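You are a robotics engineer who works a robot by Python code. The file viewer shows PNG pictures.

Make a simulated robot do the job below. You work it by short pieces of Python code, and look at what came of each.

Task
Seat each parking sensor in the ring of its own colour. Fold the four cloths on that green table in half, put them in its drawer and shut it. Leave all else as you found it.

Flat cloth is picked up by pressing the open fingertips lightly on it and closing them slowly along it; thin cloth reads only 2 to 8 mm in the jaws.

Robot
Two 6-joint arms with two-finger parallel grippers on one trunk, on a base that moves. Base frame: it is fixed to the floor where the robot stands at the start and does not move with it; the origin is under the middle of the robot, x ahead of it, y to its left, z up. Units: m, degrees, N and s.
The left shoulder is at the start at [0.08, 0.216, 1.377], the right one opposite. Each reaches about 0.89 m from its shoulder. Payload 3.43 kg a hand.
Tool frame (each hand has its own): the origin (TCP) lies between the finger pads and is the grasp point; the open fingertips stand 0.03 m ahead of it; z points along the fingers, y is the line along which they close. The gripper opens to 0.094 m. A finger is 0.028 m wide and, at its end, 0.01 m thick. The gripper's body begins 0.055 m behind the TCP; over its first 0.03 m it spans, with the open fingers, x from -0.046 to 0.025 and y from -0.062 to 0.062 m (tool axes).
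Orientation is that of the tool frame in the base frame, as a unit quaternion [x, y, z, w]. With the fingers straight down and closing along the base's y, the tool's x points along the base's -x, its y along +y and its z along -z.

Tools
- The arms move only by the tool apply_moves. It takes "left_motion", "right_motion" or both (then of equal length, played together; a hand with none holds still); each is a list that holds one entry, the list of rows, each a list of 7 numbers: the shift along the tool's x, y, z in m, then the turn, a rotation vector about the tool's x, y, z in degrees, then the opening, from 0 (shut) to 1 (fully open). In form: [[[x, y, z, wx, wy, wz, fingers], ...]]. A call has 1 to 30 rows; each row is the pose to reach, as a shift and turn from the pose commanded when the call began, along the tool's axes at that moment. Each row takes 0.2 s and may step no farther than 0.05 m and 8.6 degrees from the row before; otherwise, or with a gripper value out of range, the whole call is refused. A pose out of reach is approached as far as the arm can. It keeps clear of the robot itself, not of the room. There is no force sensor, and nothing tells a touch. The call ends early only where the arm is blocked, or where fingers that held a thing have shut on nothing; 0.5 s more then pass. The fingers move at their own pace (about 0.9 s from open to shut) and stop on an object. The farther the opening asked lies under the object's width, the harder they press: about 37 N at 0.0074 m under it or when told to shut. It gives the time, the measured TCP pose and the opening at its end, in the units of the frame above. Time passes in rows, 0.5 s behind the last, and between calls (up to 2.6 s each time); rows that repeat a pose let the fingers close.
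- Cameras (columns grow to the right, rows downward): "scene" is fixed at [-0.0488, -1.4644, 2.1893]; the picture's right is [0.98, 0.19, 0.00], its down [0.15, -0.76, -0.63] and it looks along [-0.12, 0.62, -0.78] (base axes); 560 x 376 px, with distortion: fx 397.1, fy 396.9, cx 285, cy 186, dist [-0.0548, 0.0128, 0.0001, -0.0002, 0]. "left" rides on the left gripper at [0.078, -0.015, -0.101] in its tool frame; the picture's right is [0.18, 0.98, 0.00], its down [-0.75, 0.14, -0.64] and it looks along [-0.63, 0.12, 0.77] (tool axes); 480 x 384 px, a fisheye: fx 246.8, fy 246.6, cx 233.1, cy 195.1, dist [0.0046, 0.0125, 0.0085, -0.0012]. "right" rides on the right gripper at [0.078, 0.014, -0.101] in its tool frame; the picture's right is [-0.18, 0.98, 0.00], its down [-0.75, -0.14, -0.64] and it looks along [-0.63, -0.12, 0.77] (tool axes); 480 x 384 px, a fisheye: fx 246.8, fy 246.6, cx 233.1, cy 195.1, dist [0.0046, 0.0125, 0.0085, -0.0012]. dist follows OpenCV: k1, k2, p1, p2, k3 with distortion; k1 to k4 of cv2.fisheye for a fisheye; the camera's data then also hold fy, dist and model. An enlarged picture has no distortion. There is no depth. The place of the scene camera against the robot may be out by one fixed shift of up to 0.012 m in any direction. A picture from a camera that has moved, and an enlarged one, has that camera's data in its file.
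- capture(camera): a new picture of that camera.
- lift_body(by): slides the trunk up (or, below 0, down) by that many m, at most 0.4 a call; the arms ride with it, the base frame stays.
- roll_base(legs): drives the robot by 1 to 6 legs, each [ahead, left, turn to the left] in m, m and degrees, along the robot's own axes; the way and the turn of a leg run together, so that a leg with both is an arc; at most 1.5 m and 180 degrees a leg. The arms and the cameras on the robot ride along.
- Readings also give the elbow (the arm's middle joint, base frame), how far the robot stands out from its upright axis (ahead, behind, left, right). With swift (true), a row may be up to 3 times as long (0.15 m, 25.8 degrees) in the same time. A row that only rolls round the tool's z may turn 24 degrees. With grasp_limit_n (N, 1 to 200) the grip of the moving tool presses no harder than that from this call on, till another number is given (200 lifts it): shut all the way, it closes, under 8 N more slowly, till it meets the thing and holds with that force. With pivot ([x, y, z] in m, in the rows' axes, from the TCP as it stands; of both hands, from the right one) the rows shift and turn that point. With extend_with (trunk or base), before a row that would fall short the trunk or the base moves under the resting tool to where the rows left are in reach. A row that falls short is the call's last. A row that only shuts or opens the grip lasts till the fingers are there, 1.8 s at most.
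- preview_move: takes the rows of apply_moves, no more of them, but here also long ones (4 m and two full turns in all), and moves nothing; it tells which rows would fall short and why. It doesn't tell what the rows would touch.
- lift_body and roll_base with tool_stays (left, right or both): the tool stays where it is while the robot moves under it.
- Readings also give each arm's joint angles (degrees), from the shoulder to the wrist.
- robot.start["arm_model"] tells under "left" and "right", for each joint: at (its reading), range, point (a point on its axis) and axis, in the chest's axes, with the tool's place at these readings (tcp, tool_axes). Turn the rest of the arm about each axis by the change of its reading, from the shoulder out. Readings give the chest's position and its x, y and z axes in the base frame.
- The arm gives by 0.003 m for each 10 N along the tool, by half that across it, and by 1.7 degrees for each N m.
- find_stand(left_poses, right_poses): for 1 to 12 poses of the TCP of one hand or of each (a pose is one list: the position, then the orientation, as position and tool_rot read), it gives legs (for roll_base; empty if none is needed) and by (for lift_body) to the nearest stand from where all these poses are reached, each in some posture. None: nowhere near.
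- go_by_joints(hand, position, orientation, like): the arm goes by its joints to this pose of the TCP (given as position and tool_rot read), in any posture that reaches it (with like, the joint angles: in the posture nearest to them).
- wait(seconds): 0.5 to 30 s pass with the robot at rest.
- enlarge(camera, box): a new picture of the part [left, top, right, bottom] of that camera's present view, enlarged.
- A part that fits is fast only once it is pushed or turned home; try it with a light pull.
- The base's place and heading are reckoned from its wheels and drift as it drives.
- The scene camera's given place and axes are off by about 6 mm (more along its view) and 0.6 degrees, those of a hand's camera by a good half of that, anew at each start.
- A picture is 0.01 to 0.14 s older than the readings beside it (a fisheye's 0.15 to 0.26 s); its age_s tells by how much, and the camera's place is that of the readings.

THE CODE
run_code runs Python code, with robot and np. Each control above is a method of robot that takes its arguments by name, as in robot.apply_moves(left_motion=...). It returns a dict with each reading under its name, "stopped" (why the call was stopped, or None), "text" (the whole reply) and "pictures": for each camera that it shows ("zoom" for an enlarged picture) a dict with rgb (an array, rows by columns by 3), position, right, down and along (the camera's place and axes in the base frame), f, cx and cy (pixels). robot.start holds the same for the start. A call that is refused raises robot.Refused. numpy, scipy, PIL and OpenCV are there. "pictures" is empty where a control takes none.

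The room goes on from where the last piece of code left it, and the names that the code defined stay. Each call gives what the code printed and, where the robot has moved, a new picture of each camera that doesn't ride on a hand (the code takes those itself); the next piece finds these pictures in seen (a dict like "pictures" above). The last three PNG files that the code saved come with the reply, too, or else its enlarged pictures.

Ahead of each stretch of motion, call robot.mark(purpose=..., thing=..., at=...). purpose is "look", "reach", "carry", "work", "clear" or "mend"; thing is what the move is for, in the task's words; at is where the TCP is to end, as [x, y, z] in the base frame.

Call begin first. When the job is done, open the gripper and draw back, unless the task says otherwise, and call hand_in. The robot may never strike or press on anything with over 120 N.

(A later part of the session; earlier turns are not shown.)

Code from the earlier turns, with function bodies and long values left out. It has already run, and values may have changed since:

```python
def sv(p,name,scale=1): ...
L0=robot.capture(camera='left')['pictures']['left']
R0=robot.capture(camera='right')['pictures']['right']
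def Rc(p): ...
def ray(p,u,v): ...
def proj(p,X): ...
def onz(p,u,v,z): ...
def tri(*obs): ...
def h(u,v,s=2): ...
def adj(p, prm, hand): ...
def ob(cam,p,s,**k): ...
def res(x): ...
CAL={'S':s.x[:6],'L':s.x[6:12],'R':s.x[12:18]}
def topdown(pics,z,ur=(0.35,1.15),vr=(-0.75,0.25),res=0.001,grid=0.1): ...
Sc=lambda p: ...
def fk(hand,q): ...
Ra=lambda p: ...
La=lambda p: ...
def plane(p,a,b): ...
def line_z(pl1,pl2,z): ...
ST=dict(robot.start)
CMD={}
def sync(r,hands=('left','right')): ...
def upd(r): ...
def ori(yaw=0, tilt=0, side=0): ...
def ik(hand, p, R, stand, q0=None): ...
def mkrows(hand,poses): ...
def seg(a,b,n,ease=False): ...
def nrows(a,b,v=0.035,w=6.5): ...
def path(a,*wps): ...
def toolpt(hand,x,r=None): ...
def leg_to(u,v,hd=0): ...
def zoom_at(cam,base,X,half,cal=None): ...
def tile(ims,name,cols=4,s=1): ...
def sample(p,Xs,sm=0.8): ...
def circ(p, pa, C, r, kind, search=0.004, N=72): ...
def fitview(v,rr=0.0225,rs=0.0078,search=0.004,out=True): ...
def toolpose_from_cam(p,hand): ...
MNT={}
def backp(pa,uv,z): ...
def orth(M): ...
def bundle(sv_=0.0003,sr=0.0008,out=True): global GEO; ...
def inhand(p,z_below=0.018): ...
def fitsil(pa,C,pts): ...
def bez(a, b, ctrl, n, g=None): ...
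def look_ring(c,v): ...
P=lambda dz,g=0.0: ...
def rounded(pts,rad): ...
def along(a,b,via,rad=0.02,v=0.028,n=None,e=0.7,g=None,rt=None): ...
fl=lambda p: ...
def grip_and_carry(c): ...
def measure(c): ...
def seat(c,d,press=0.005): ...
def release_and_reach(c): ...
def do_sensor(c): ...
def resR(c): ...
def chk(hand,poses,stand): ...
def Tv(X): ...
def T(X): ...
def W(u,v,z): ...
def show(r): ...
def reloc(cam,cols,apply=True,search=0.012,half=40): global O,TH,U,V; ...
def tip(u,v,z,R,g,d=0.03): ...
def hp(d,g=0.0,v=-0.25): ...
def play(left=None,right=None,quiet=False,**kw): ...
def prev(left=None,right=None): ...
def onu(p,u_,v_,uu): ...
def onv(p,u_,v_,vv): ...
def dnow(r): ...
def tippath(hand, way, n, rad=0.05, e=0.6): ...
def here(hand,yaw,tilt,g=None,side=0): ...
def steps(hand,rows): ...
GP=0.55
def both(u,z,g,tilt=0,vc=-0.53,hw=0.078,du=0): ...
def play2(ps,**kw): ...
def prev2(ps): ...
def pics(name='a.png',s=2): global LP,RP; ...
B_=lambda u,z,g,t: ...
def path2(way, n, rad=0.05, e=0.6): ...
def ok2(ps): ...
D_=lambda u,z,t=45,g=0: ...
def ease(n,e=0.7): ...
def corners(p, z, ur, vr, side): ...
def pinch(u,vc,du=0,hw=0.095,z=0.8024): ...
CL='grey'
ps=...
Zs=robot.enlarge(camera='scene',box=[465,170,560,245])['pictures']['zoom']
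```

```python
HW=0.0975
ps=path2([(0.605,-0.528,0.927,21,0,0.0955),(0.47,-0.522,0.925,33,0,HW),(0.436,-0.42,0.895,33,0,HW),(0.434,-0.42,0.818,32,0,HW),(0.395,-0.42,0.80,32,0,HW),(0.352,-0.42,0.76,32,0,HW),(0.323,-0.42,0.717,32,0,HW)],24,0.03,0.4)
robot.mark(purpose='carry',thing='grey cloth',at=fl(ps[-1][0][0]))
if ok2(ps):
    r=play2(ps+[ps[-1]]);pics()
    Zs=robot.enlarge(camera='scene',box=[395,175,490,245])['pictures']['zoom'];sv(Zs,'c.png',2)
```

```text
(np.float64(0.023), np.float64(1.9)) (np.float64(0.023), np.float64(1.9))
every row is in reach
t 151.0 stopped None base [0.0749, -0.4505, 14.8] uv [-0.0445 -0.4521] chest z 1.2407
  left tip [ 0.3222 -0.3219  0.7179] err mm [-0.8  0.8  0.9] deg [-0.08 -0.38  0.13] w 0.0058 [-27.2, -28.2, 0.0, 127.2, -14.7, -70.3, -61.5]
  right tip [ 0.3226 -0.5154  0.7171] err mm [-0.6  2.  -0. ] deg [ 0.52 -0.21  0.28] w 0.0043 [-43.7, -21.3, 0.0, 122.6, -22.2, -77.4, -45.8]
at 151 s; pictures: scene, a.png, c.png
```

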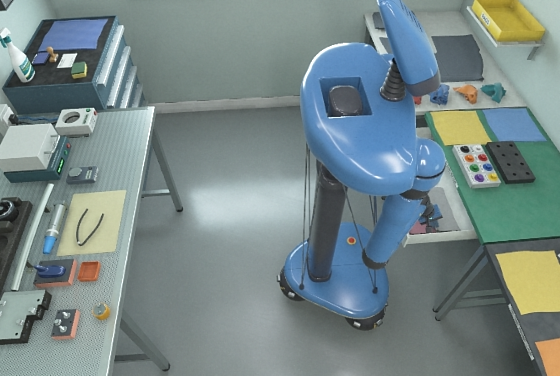

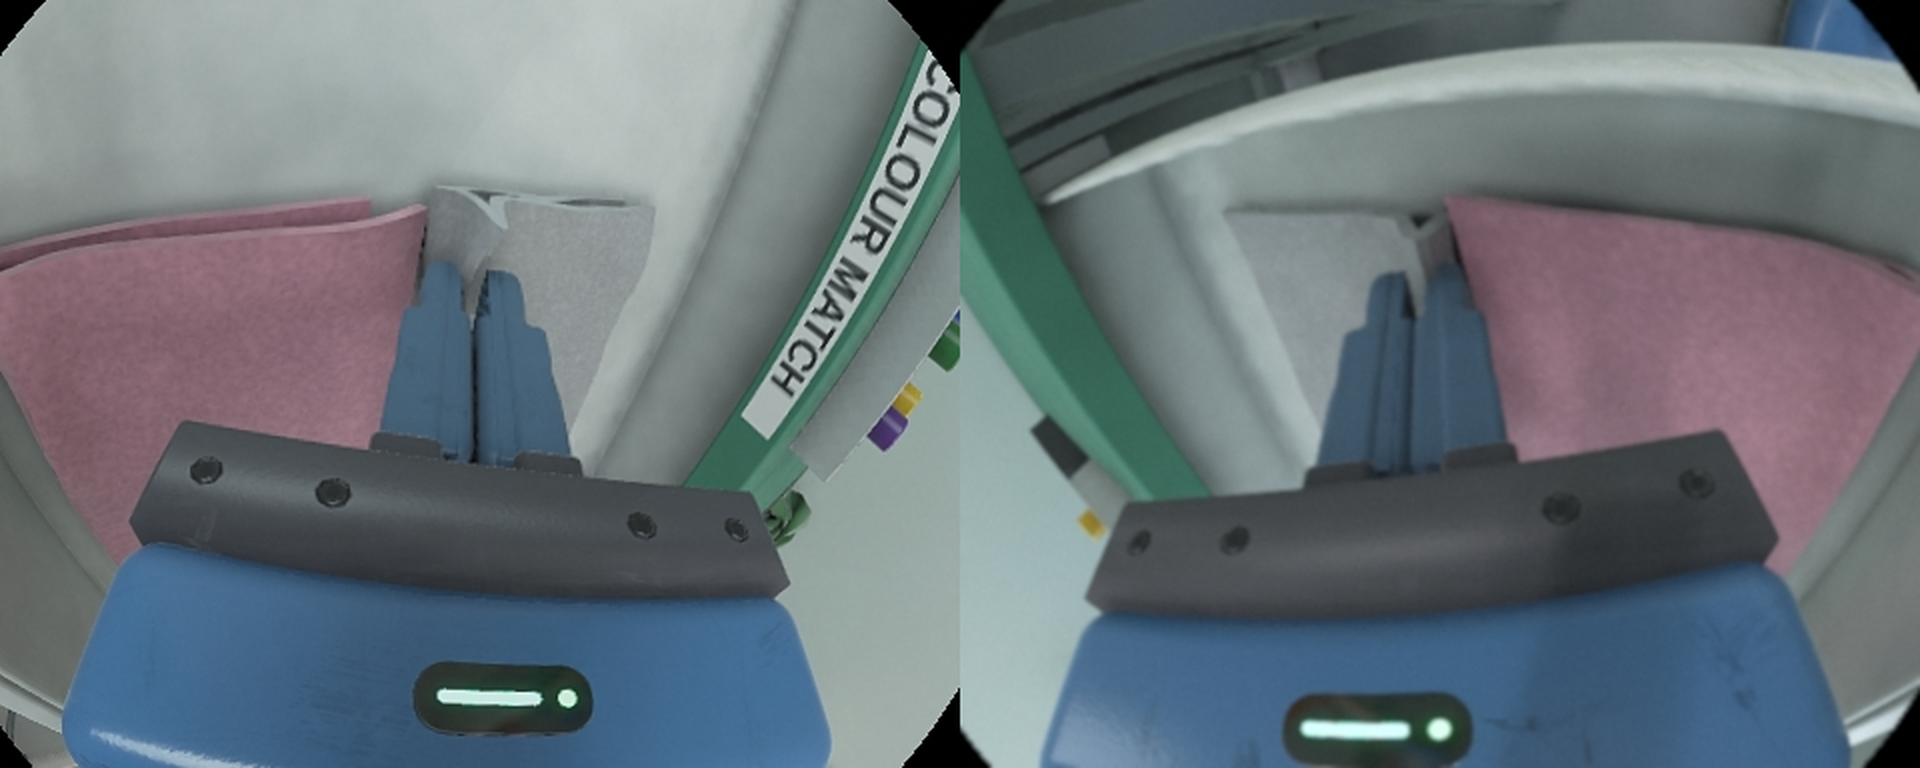

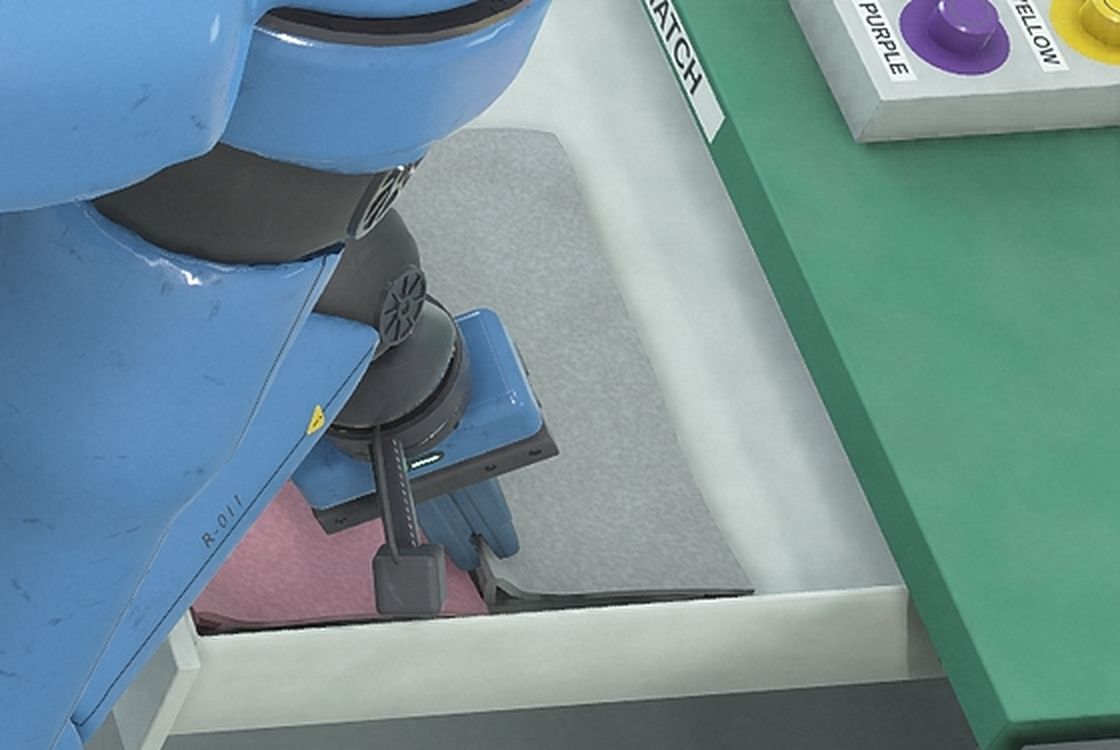

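```python
B_=lambda u,z,g,t,hw=0.0965:both(u,z,g,t,-0.42,hw)
robot.mark(purpose='clear',thing='grey cloth',at=fl(B_(0.33,0.81,0.2,25)[0][0]))
r=play2([B_(0.326,0.721,0,32),B_(0.331,0.725,0.2,32),B_(0.332,0.726,0.2,32),B_(0.3321,0.7265,0.2,32),B_(0.328,0.738,0.2,31),B_(0.322,0.76,0.2,29),B_(0.32,0.785,0.2,26),B_(0.32,0.80,0.2,24),B_(0.32,0.803,0.2,24),B_(0.32,0.803,0.2,24)])
pics()
ZC=robot.enlarge(camera='left',box=[120,40,340,200])['pictures']['zoom'];ZC2=robot.enlarge(camera='right',box=[140,40,360,200])['pictures']['zoom'];tile([ZC['rgb'],ZC2['rgb']],'b.png',2,2)
Zs=robot.enlarge(camera='scene',box=[395,175,490,245])['pictures']['zoom'];sv(Zs,'c.png',2)
```

```text
t 153.2 stopped None base [0.0749, -0.4505, 14.8] uv [-0.0445 -0.4521] chest z 1.2407
  left tip [ 0.3202 -0.3227  0.8036] err mm [0.3 0.7 0.6] deg [0.07 0.19 0.28] w 0.0187 [-24.5, -19.2, 0.0, 140.3, -10.0, -99.0, -69.2]
  right tip [ 0.3197 -0.5148  0.8022] err mm [-0.4  1.6 -0.8] deg [ 0.25 -0.2   0.03] w 0.0192 [-39.3, -13.2, 0.0, 135.3, -15.2, -102.3, -56.5]
at 153 s; pictures: scene, a.png, b.png, c.png
```

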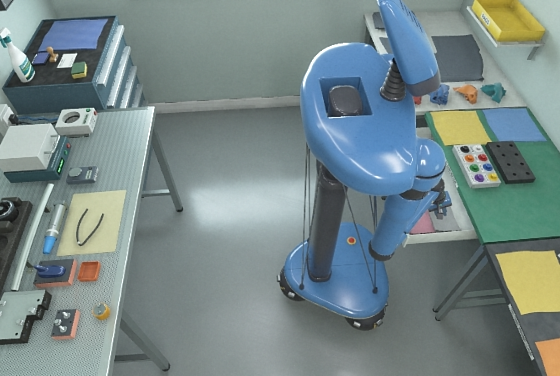

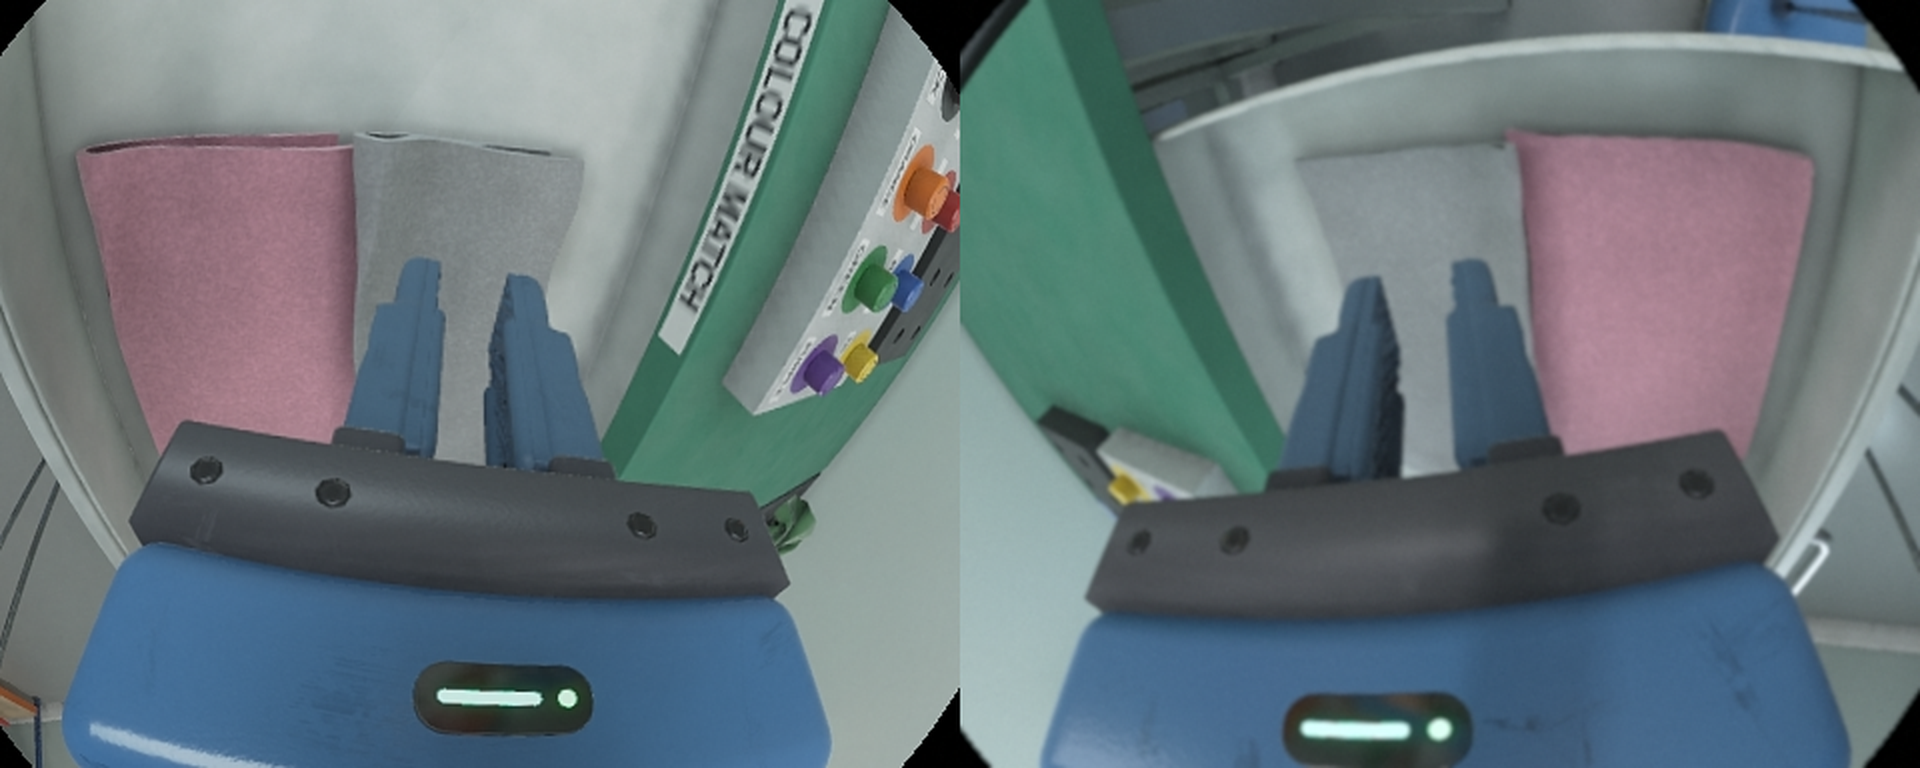

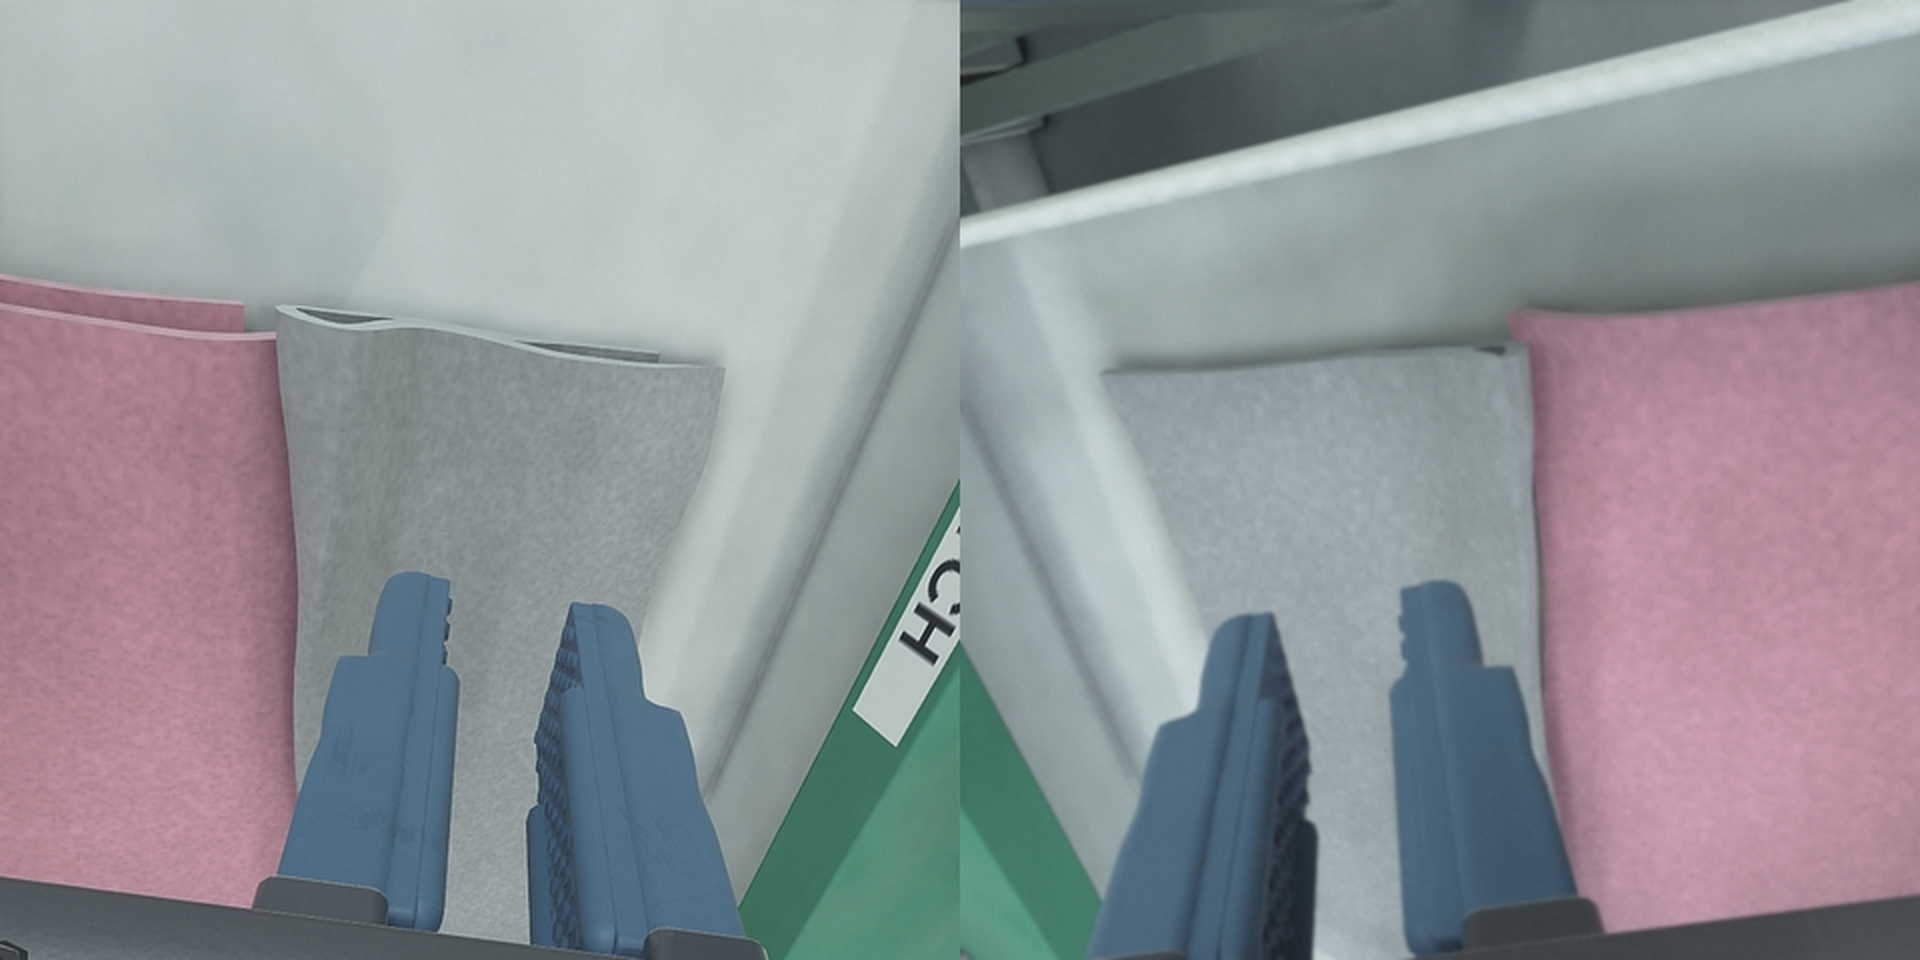

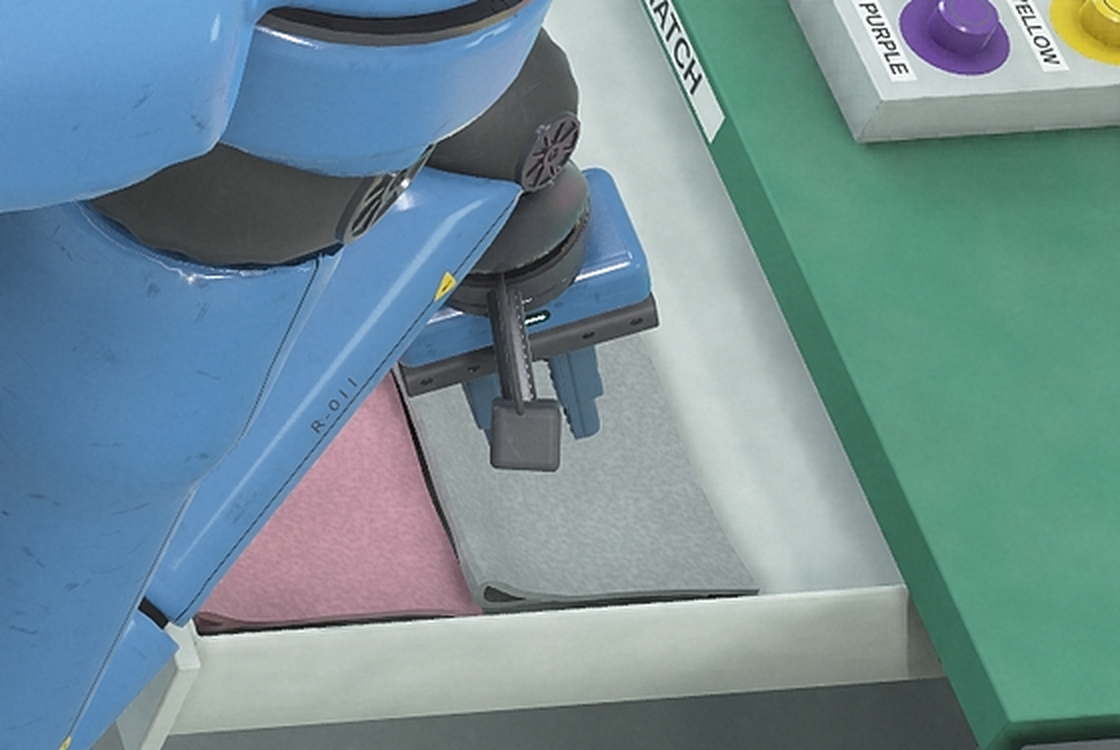

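```python
pa=La(ZC);print('L crease',T(onz(pa,*h(276,306),0.716)),'top',T(onz(pa,*h(725,368),0.711)),'bottom',T(onz(pa,*h(658,353),0.706)))
pa=Ra(ZC2);print('R crease',T(onz(pa,*h(1528-960,343),0.716)),'top',T(onz(pa,*h(1102-960,374),0.711)))
print(ST['left_elbow'],T(ST['left_elbow']),T(ST['right_elbow']),ST['stands out'])
Zs2=robot.enlarge(camera='scene',box=[350,120,450,230])['pictures']['zoom'];sv(Zs2,'a.png',2)
Zs3=robot.enlarge(camera='scene',box=[410,70,550,160])['pictures']['zoom'];sv(Zs3,'b.png',2)
```

```text
L crease [ 0.3013 -0.2894  0.716 ] top [ 0.4247 -0.2936  0.711 ] bottom [ 0.4052 -0.2927  0.706 ]
R crease [ 0.3117 -0.5424  0.716 ] top [ 0.4316 -0.5445  0.711 ]
[0.014, -0.209, 0.887] [-0.0396 -0.2031  0.887 ] [ 0.0003 -0.6981  0.88  ] [0.38, 0.4, 0.35, 0.38]
at 153 s; pictures: a.png, b.png
```

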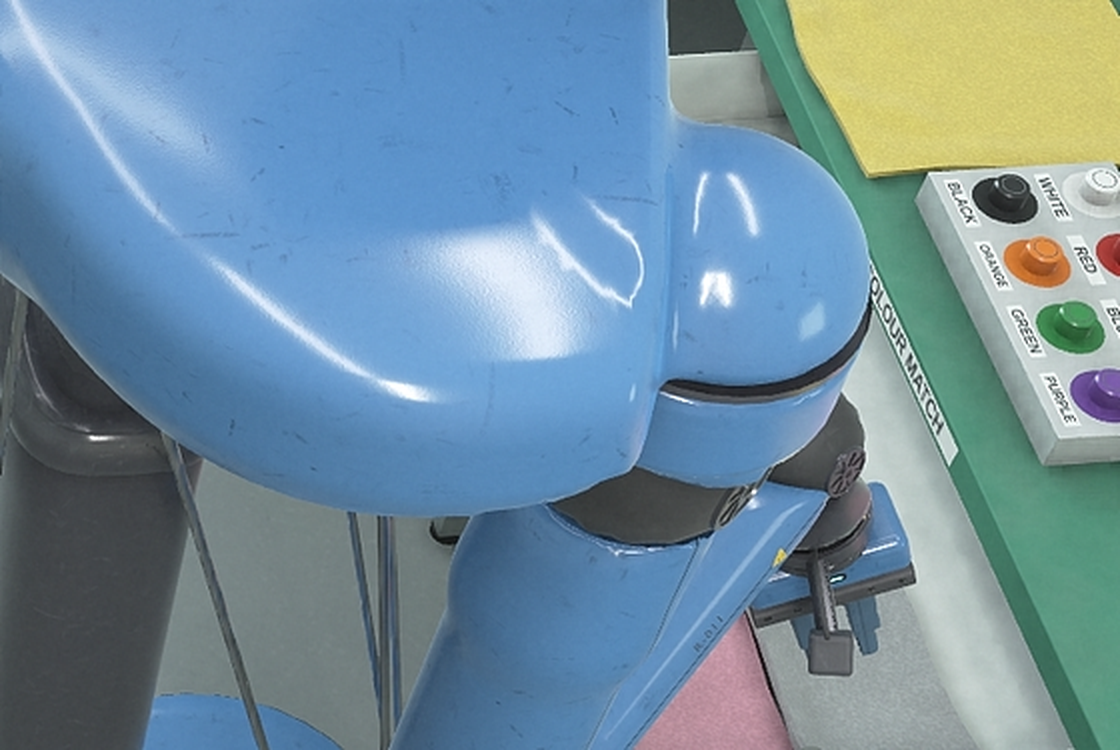

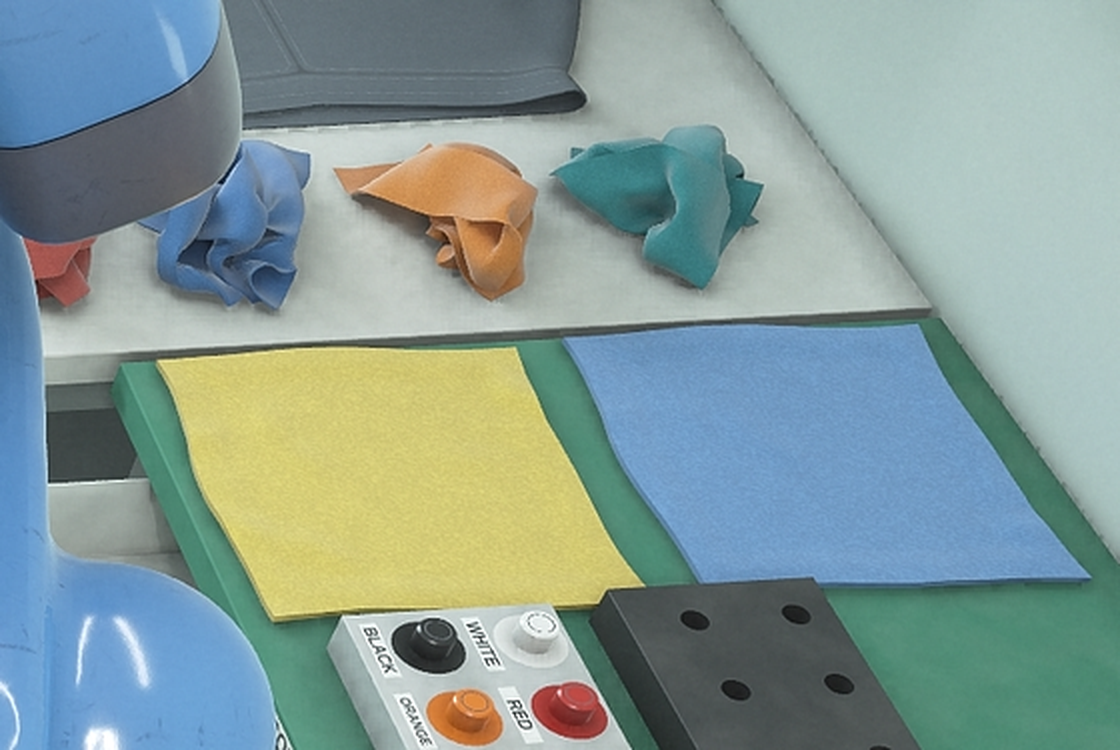

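```python
def camat(hand,pose):
    base=dict(L0 if hand=='left' else R0);Rt=pose[1].as_matrix();M,t=MNT[hand]
    base['position']=pose[0]+Rt@t;base['right'],base['down'],base['along']=(Rt@M).T
    return adj(base,CAL[hand[0].upper()],0)
pa=camat('left',tip(0.6216,-0.4331,0.8039,ori(-90),0));print('L',T(onz(pa,*h(133,186),0.805)),T(onz(pa,*h(790,298),0.805)),'apex',onv(pa,*h(507,232),-0.402))
pa=camat('right',tip(0.6216,-0.6223,0.8043,ori(90),0));print('R',T(onz(pa,*h(800,180),0.805)),T(onz(pa,*h(131,297),0.805)),'apex',onv(pa,*h(447,240),-0.652))
pa=camat('left',tip(0.6048,-0.4322,0.9259,ori(-90,21),0));print('hang L',[onv(pa,*h(*q),-0.405) for q in[(395,141),(412,135),(519,232)]])
ZE=robot.enlarge(camera='left',box=[165,50,245,100])['pictures']['zoom'];ZE2=robot.enlarge(camera='left',box=[30,50,110,100])['pictures']['zoom'];tile([ZE['rgb'],ZE2['rgb']],'a.png',2,2)
```

```text
L [ 0.512  -0.4045  0.805 ] [ 0.7297 -0.4034  0.805 ] apex [ 0.6264 -0.402   0.8157]
R [ 0.5152 -0.653   0.805 ] [ 0.7318 -0.6536  0.805 ] apex [ 0.6204 -0.652   0.8204]
hang L [array([ 0.6024, -0.405 ,  0.8249]), array([ 0.6147, -0.405 ,  0.8087]), array([ 0.6144, -0.405 ,  0.9289])]
at 153 s; pictures: a.png
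```

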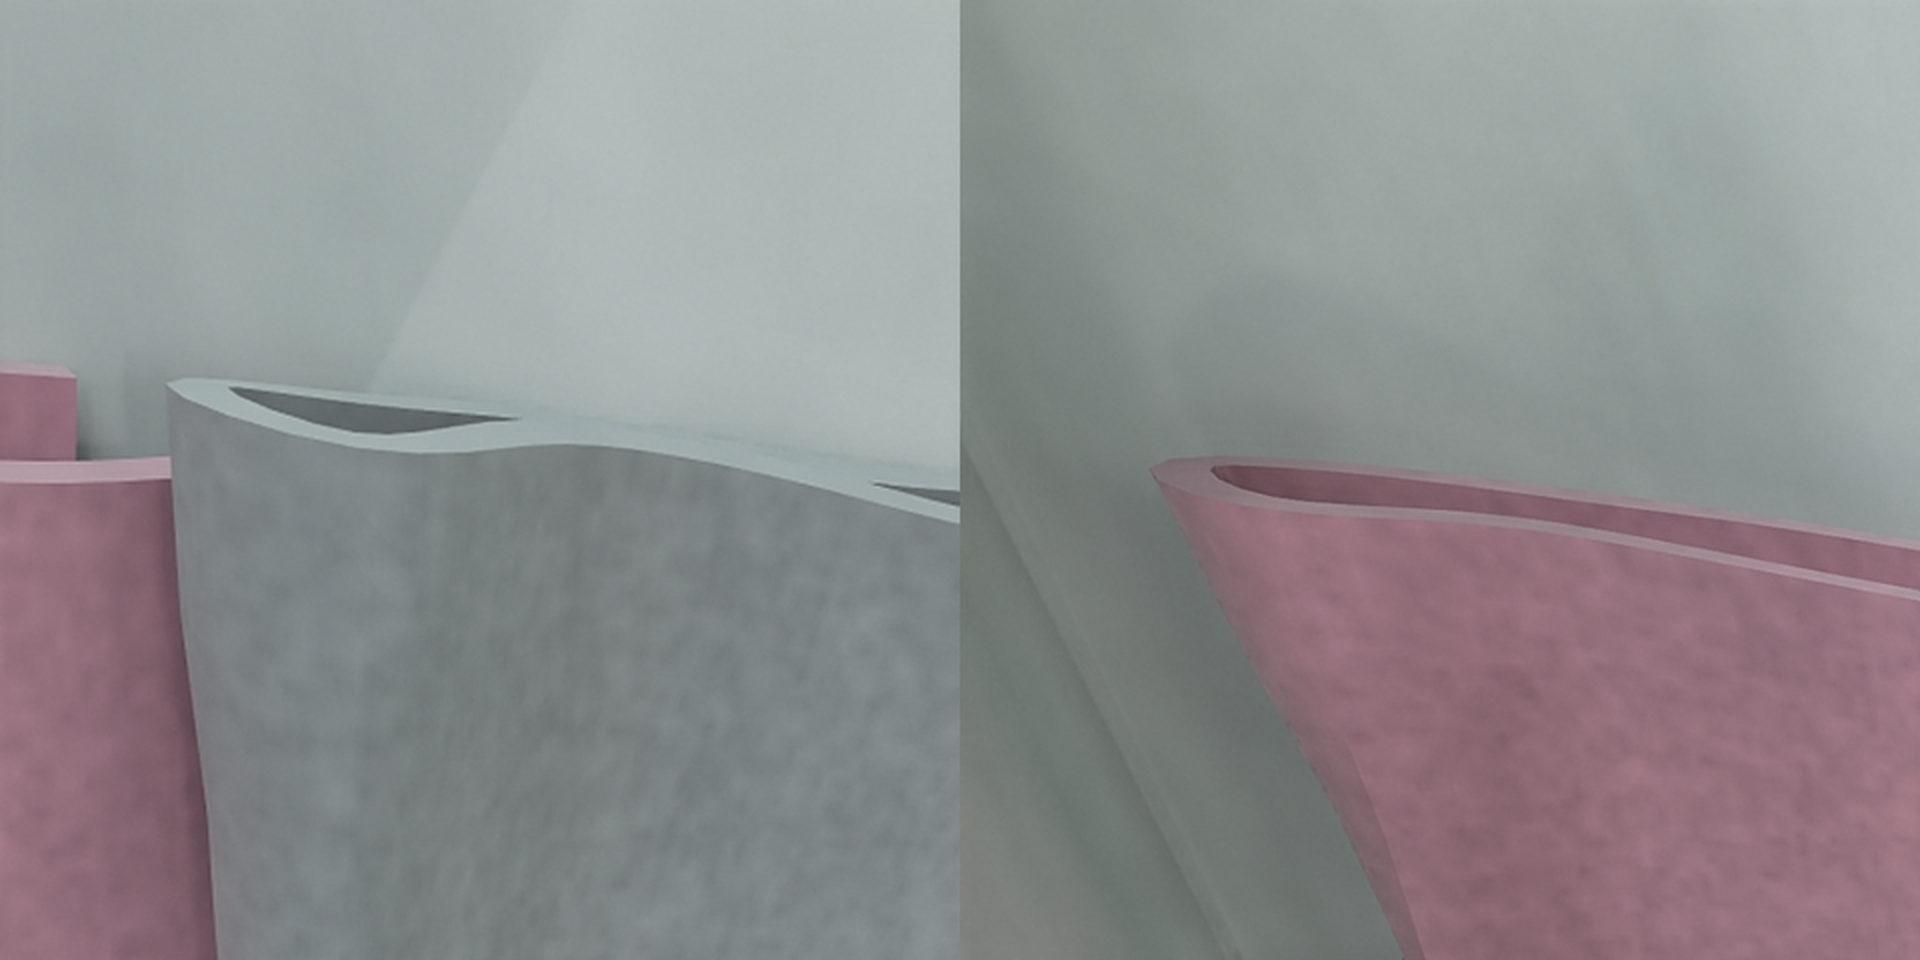

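```python
robot.mark(purpose='reach',thing='yellow cloth',at=fl(W(0.61,0.097,0.833)))
lg=leg_to(-0.052,-0.078);print(lg)
r=robot.roll_base(legs=[lg]);upd(r);sync(r);show(r);print([ (k,r[k]) for k in r if k not in robot.start and k not in('text','pictures')]);pics()
```

```text
[-0.009072130964014536, 0.37408310630319674, 0.48401114748184354]
t 156.3 stopped None base [-0.0389, -0.0853, 15.6] uv [-0.058  -0.0698] chest z 1.2407
  left tip [0.3077 0.0673 0.8032] err mm [0. 0. 0.] deg [0. 0. 0.] w 0.0187 [-24.5, -19.2, 0.0, 140.2, -10.0, -99.0, -69.2]
  right tip [ 0.3087 -0.1247  0.8022] err mm [0. 0. 0.] deg [0. 0. 0.] w 0.0192 [-39.4, -13.2, 0.0, 135.3, -15.2, -102.3, -56.5]
[]
at 156 s; pictures: scene, a.png
```

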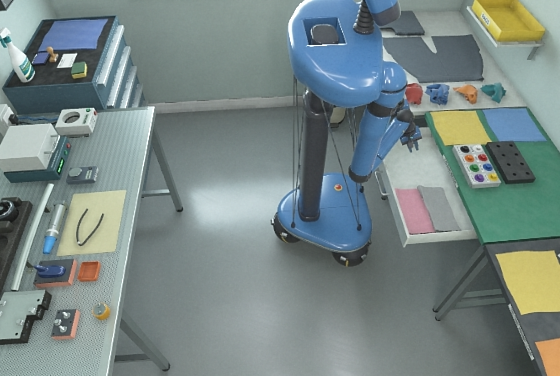

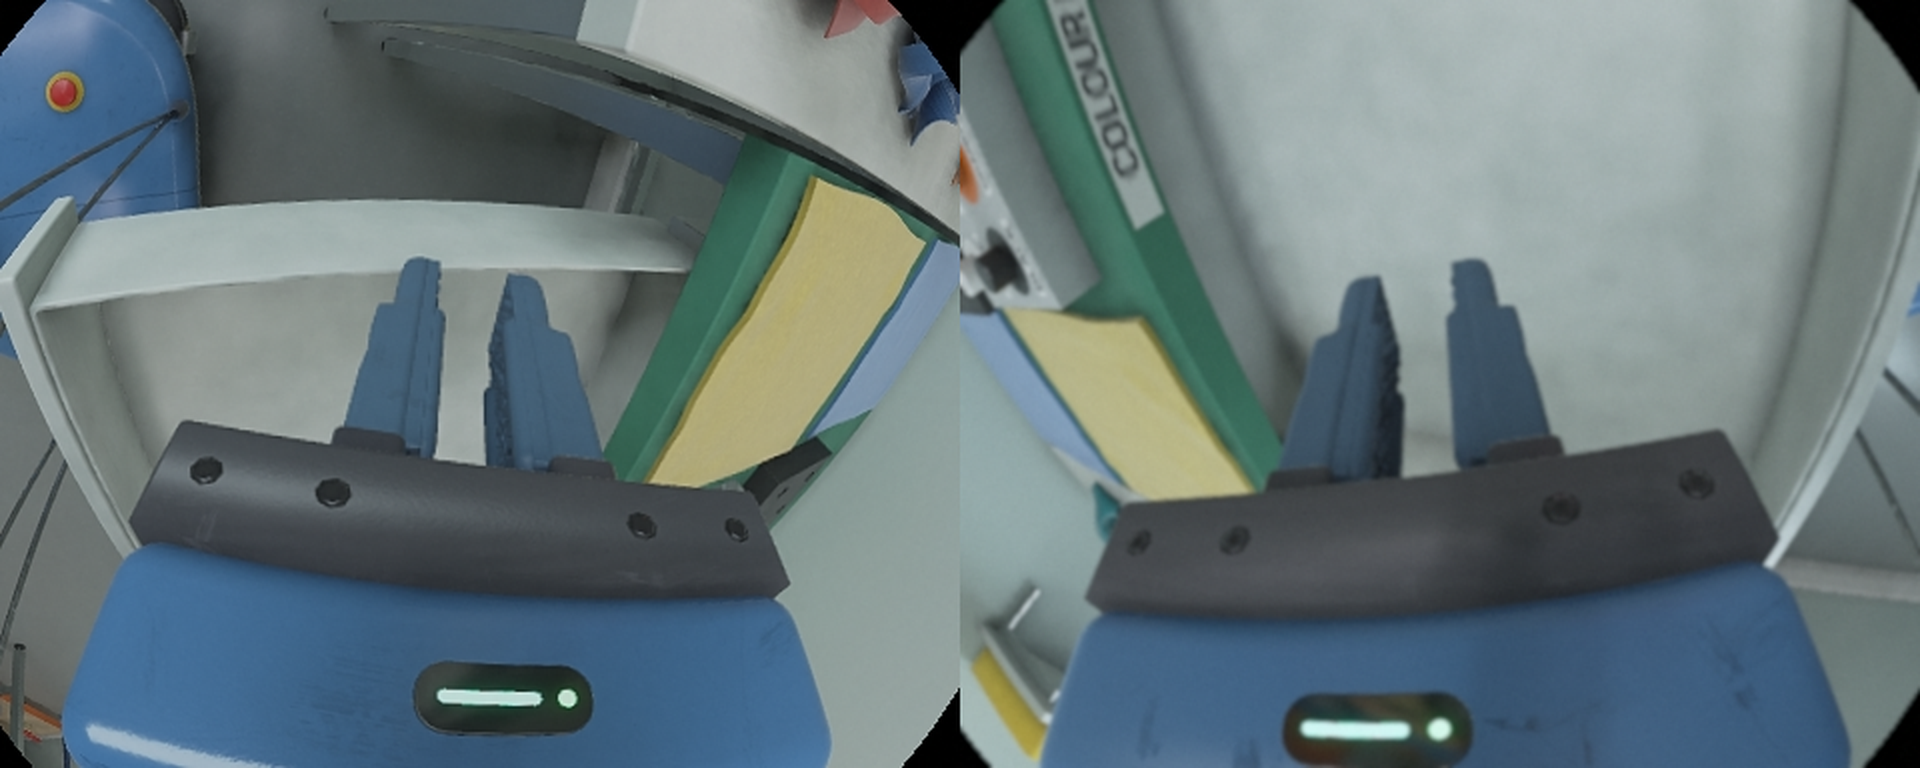

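```python
pa=La(LP);print('yellow NL',T(onz(pa,*h(817,178),0.805)),'table NL',T(onz(pa,*h(789,154),0.802)),'side wall top',T(onz(pa,*h(38,310),0.762)),T(onz(pa,*h(680,270),0.762)),'front corner',T(onz(pa,*h(2,272),0.772)))
pa=Ra(RP);print('yellow NR',T(onz(pa,*h(1140-960,320),0.805)))
vc0=(here('left',0,0)[1]+here('right',0,0)[1])/2
ps=path2([(0.308,vc0,0.803,24,0.2,0.096),(0.42,0.0,0.842,18,0.35,0.095),(0.608,0.003,0.838,0,GP,0.095)],12,0.08,0.6)
if ok2(ps):
    r=play2(ps+[ps[-1]]*2);pics()
    tile([topdown([La(LP)],0.805,(0.44,0.80),(-0.17,0.17),0.0004,0.05),topdown([Ra(RP)],0.805,(0.44,0.80),(-0.17,0.17),0.0004,0.05)],'b.png',2)
```

```text
yellow NL [0.4716 0.1367 0.805 ] table NL [0.4439 0.1412 0.802 ] side wall top [0.1656 0.0574 0.762 ] [0.456  0.0596 0.762 ] front corner [0.1619 0.0781 0.772 ]
yellow NR [ 0.4736 -0.1116  0.805 ]
(np.float64(0.035), np.float64(3.2)) (np.float64(0.035), np.float64(3.2))
left hand would fall short: row 8 (row 8: joint 5 at its end (1 is at the shoulder); short by 0.032 m and 3.0 degrees; another posture of the arm reaches the last pose; with extend_with the robot looks for a place from which the rows are in reach)
at 156 s; pictures: scene
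```

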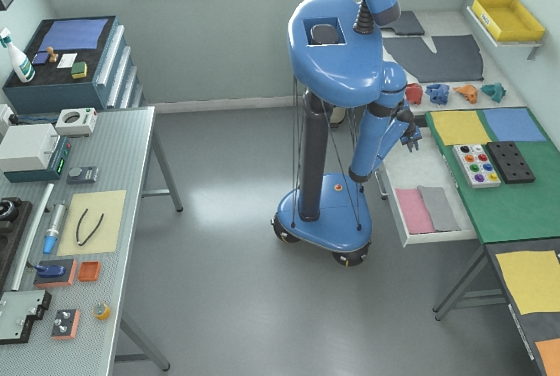

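```python
ps=path2([(0.308,vc0,0.803,24,0.2,0.096),(0.41,0.008,0.838,24,0.35,0.095),(0.52,0.012,0.837,15,0.5,0.095),(0.606,0.012,0.833,0,GP,0.095)],13,0.08,0.6)
if ok2(ps):
    r=play2(ps+[ps[-1]]*2);pics()
    tile([topdown([La(LP)],0.805,(0.44,0.80),(-0.17,0.17),0.0004,0.05),topdown([Ra(RP)],0.805,(0.44,0.80),(-0.17,0.17),0.0004,0.05)],'b.png',2)
```

```text
(np.float64(0.032), np.float64(4.6)) (np.float64(0.032), np.float64(4.6))
every row is in reach
t 159.5 stopped None base [-0.0389, -0.0854, 15.6] uv [-0.058  -0.0699] chest z 1.2408
  left tip [0.6055 0.106  0.834 ] err mm [-0.6 -1.2  1. ] deg [-0.04  0.32  0.01] w 0.0528 [-4.8, 42.4, 0.0, 67.0, -0.3, -109.4, -85.7]
  right tip [ 0.6061 -0.0844  0.8334] err mm [ 0.  -1.5  0.4] deg [ 0.18 -0.14 -0.08] w 0.0504 [-18.4, 48.1, 0.0, 56.1, 0.2, -104.0, -71.3]
at 160 s; pictures: scene, a.png, b.png
```

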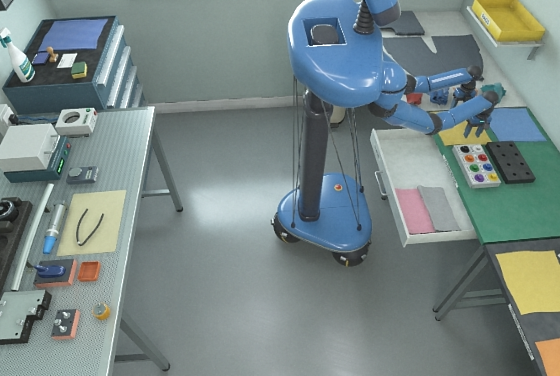

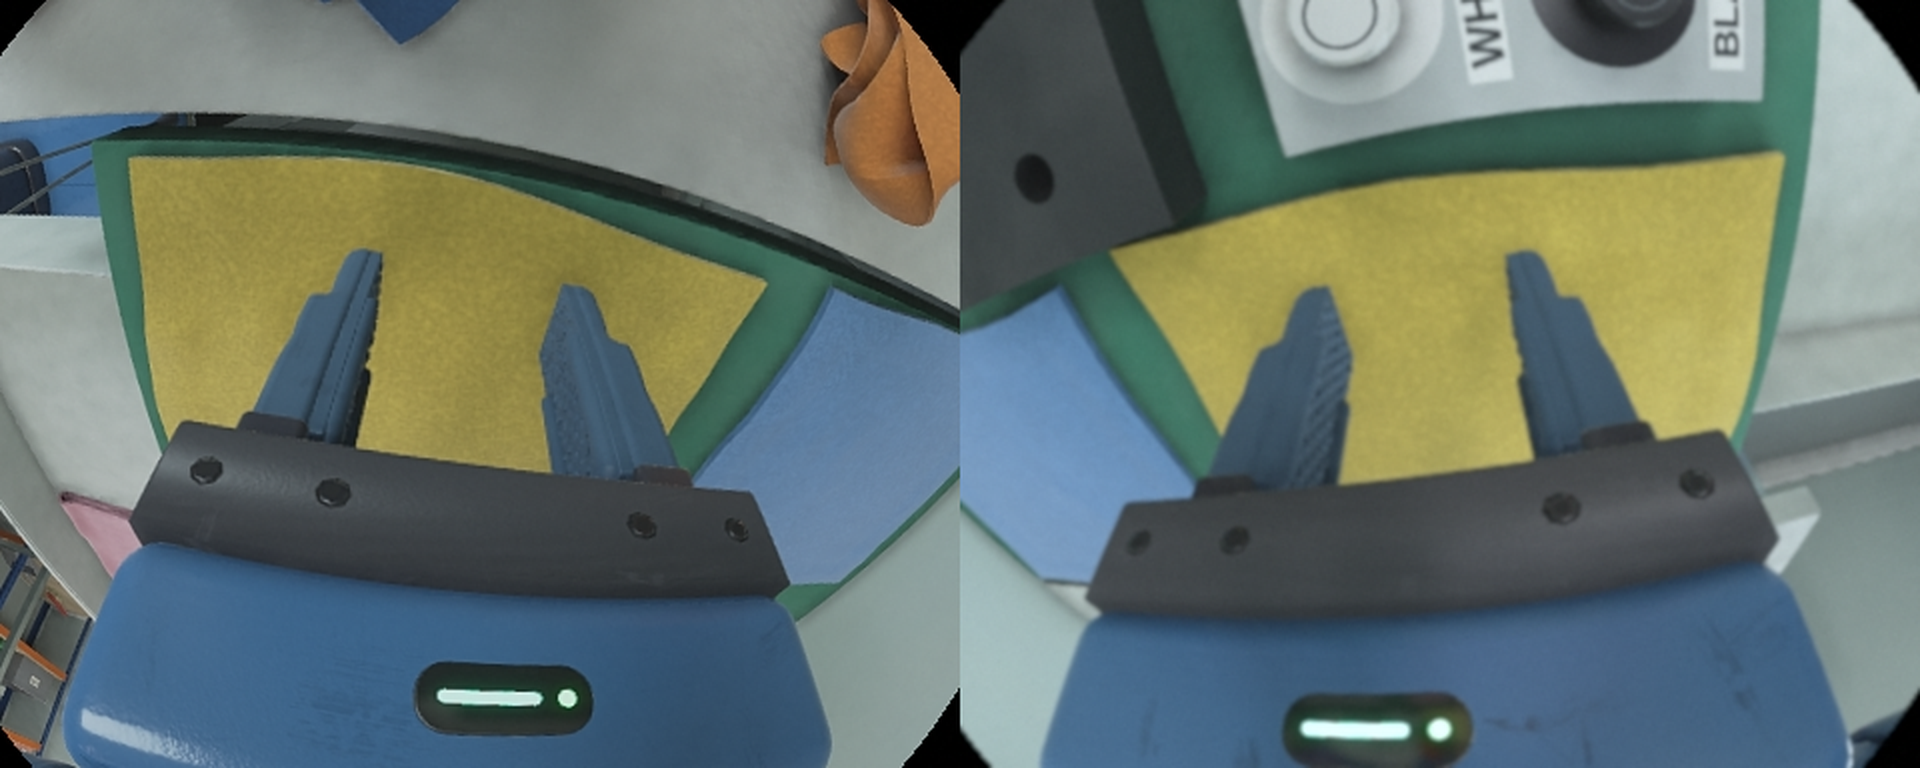

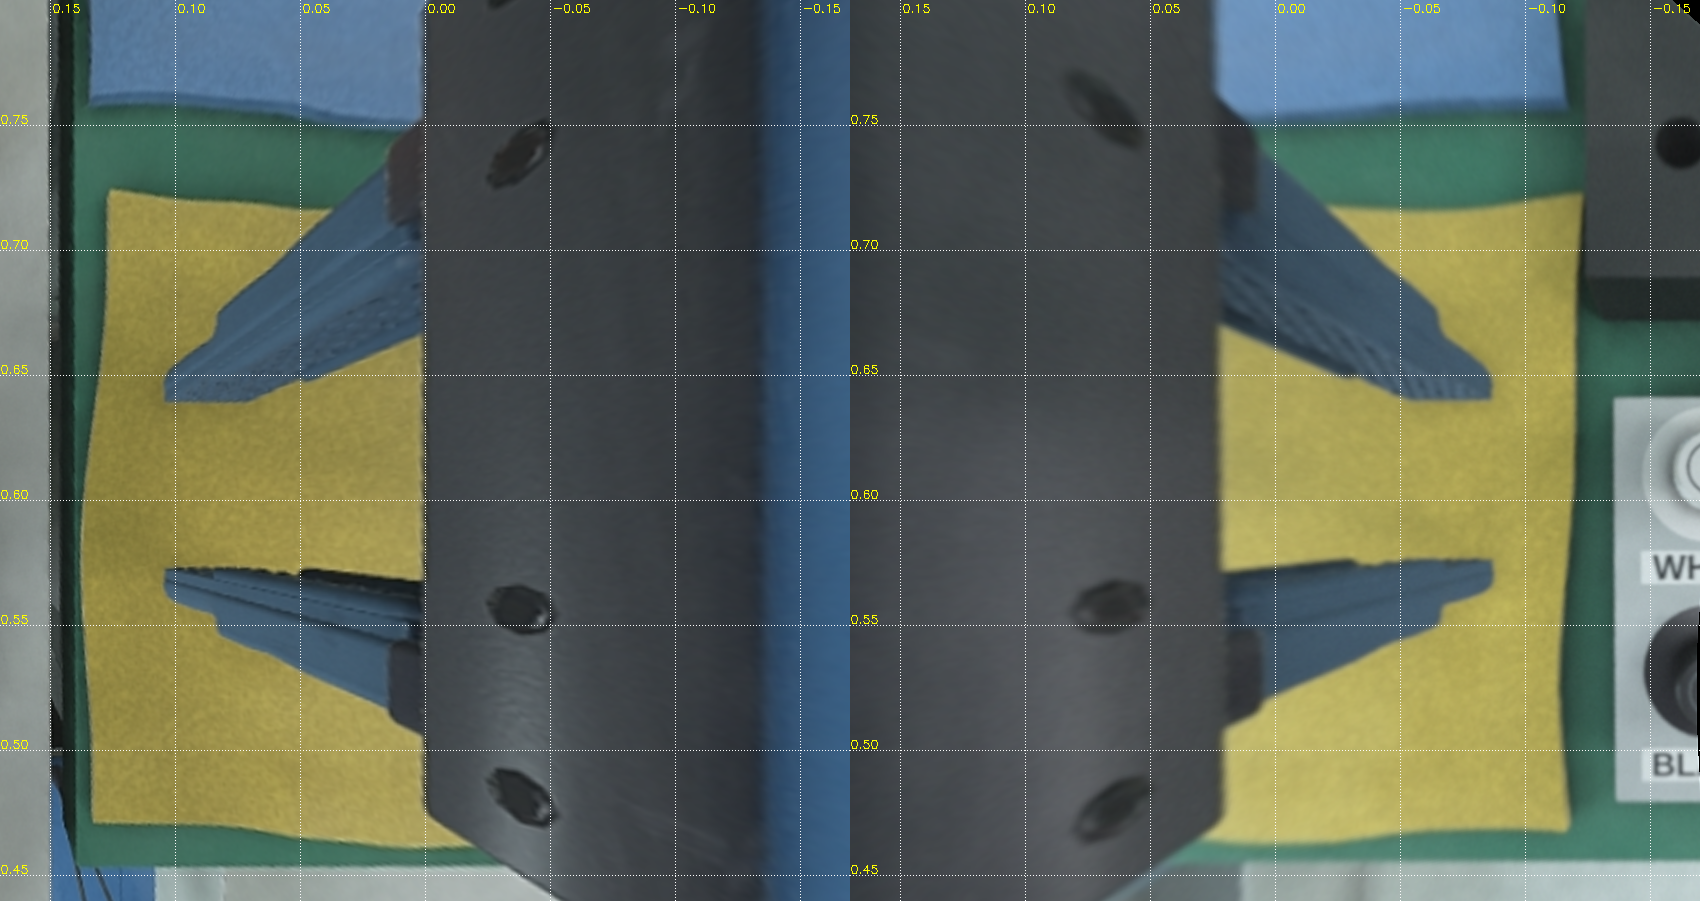

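```python
def pinch(u,vc,du=0,hw=0.095,z=0.8026):
    P_=lambda zz,g:both(u,zz,g,0,vc,hw,du)
    ps=[P_(zz,GP) for zz in(0.824,0.812,0.805,z)]
    assert ok2(ps)
    r=play2(ps+[ps[-1]])
    for k in('left','right'):
        e=r[k+'_position'][2]-CMD[k][0][2]
        assert 0.0005<e<0.004,'touch unsure'
    robot.mark(purpose='work',thing=CL+' cloth',at=fl(P_(0.925,0)[0][0]))
    gs=(0.50,0.45,0.40,0.35,0.30,0.25,0.20,0.15)
    r=play2([P_(z-0.00006*(i+1),g) for i,g in enumerate(gs)]+[P_(z-0.00048,0.0)])
    assert all(0.002<r[k+'_gripper_width']<0.009 for k in('left','right')),'pinch unsure'
    return r
def fold_lift(u,vc,du=0):
    ps=[both(u,0.807,0,0,vc,0.095,du)]+path2([(u,vc,0.807,0,0,0.095),(u-0.002,vc,0.85,6,0,0.095),(u-0.015,vc,0.927,24,0,0.096)],9,0.03,0.5)
    assert ok2(ps)
    return play2(ps+[ps[-1]])
CL='yellow'
r=pinch(0.6055,0.0075,0.001);pics('b.png');PL,PR=LP,RP
r=fold_lift(0.6055,0.0075,0.001);pics()
Zs=robot.enlarge(camera='scene',box=[425,80,520,160])['pictures']['zoom'];sv(Zs,'c.png',2)
```

```text
(np.float64(0.012), np.float64(0.0)) (np.float64(0.012), np.float64(0.0))
every row is in reach
t 161.2 stopped None base [-0.0389, -0.0854, 15.6] uv [-0.058  -0.0699] chest z 1.2408
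  left tip [0.6063 0.1016 0.8042] err mm [-0.3 -1.1  1.6] deg [-0.2   0.3   0.01] w 0.0514 [-5.2, 41.5, 0.0, 63.2, -0.3, -104.6, -85.3]
  right tip [ 0.605  -0.0887  0.8046] err mm [ 0.3 -1.3  2. ] deg [ 0.27 -0.21 -0.08] w 0.0504 [-18.0, 46.8, 0.0, 53.3, 0.1, -99.8, -71.7]
t 165.8 stopped None base [-0.0389, -0.0853, 15.6] uv [-0.058  -0.0698] chest z 1.2407
  left tip [0.607  0.1013 0.8045] err mm [ 0.5 -1.3  2.4] deg [-0.02  0.16  0.08] w 0.0046 [-5.2, 41.8, 0.0, 62.8, -0.2, -104.6, -85.3]
  right tip [ 0.6058 -0.0883  0.8044] err mm [ 1.1 -0.8  2.3] deg [0.32 0.04 0.17] w 0.0043 [-18.1, 47.0, 0.0, 52.9, -0.1, -99.6, -71.3]
(np.float64(0.017), np.float64(3.9)) (np.float64(0.017), np.float64(3.9))
every row is in reach
t 168.3 stopped None base [-0.0389, -0.0854, 15.6] uv [-0.058  -0.0699] chest z 1.2407
  left tip [0.5899 0.1019 0.9275] err mm [-0.5 -1.7  0.5] deg [0.18 0.14 0.2 ] w 0.0043 [-6.2, 31.1, 0.0, 102.6, -2.5, -110.1, -85.9]
  right tip [ 0.5897 -0.0897  0.9271] err mm [-0.7 -1.2  0.1] deg [-0.19 -0.04 -0.08] w 0.0043 [-21.9, 35.2, 0.0, 94.9, -9.3, -107.6, -72.3]
at 170 s; pictures: scene, b.png, a.png, c.png
```

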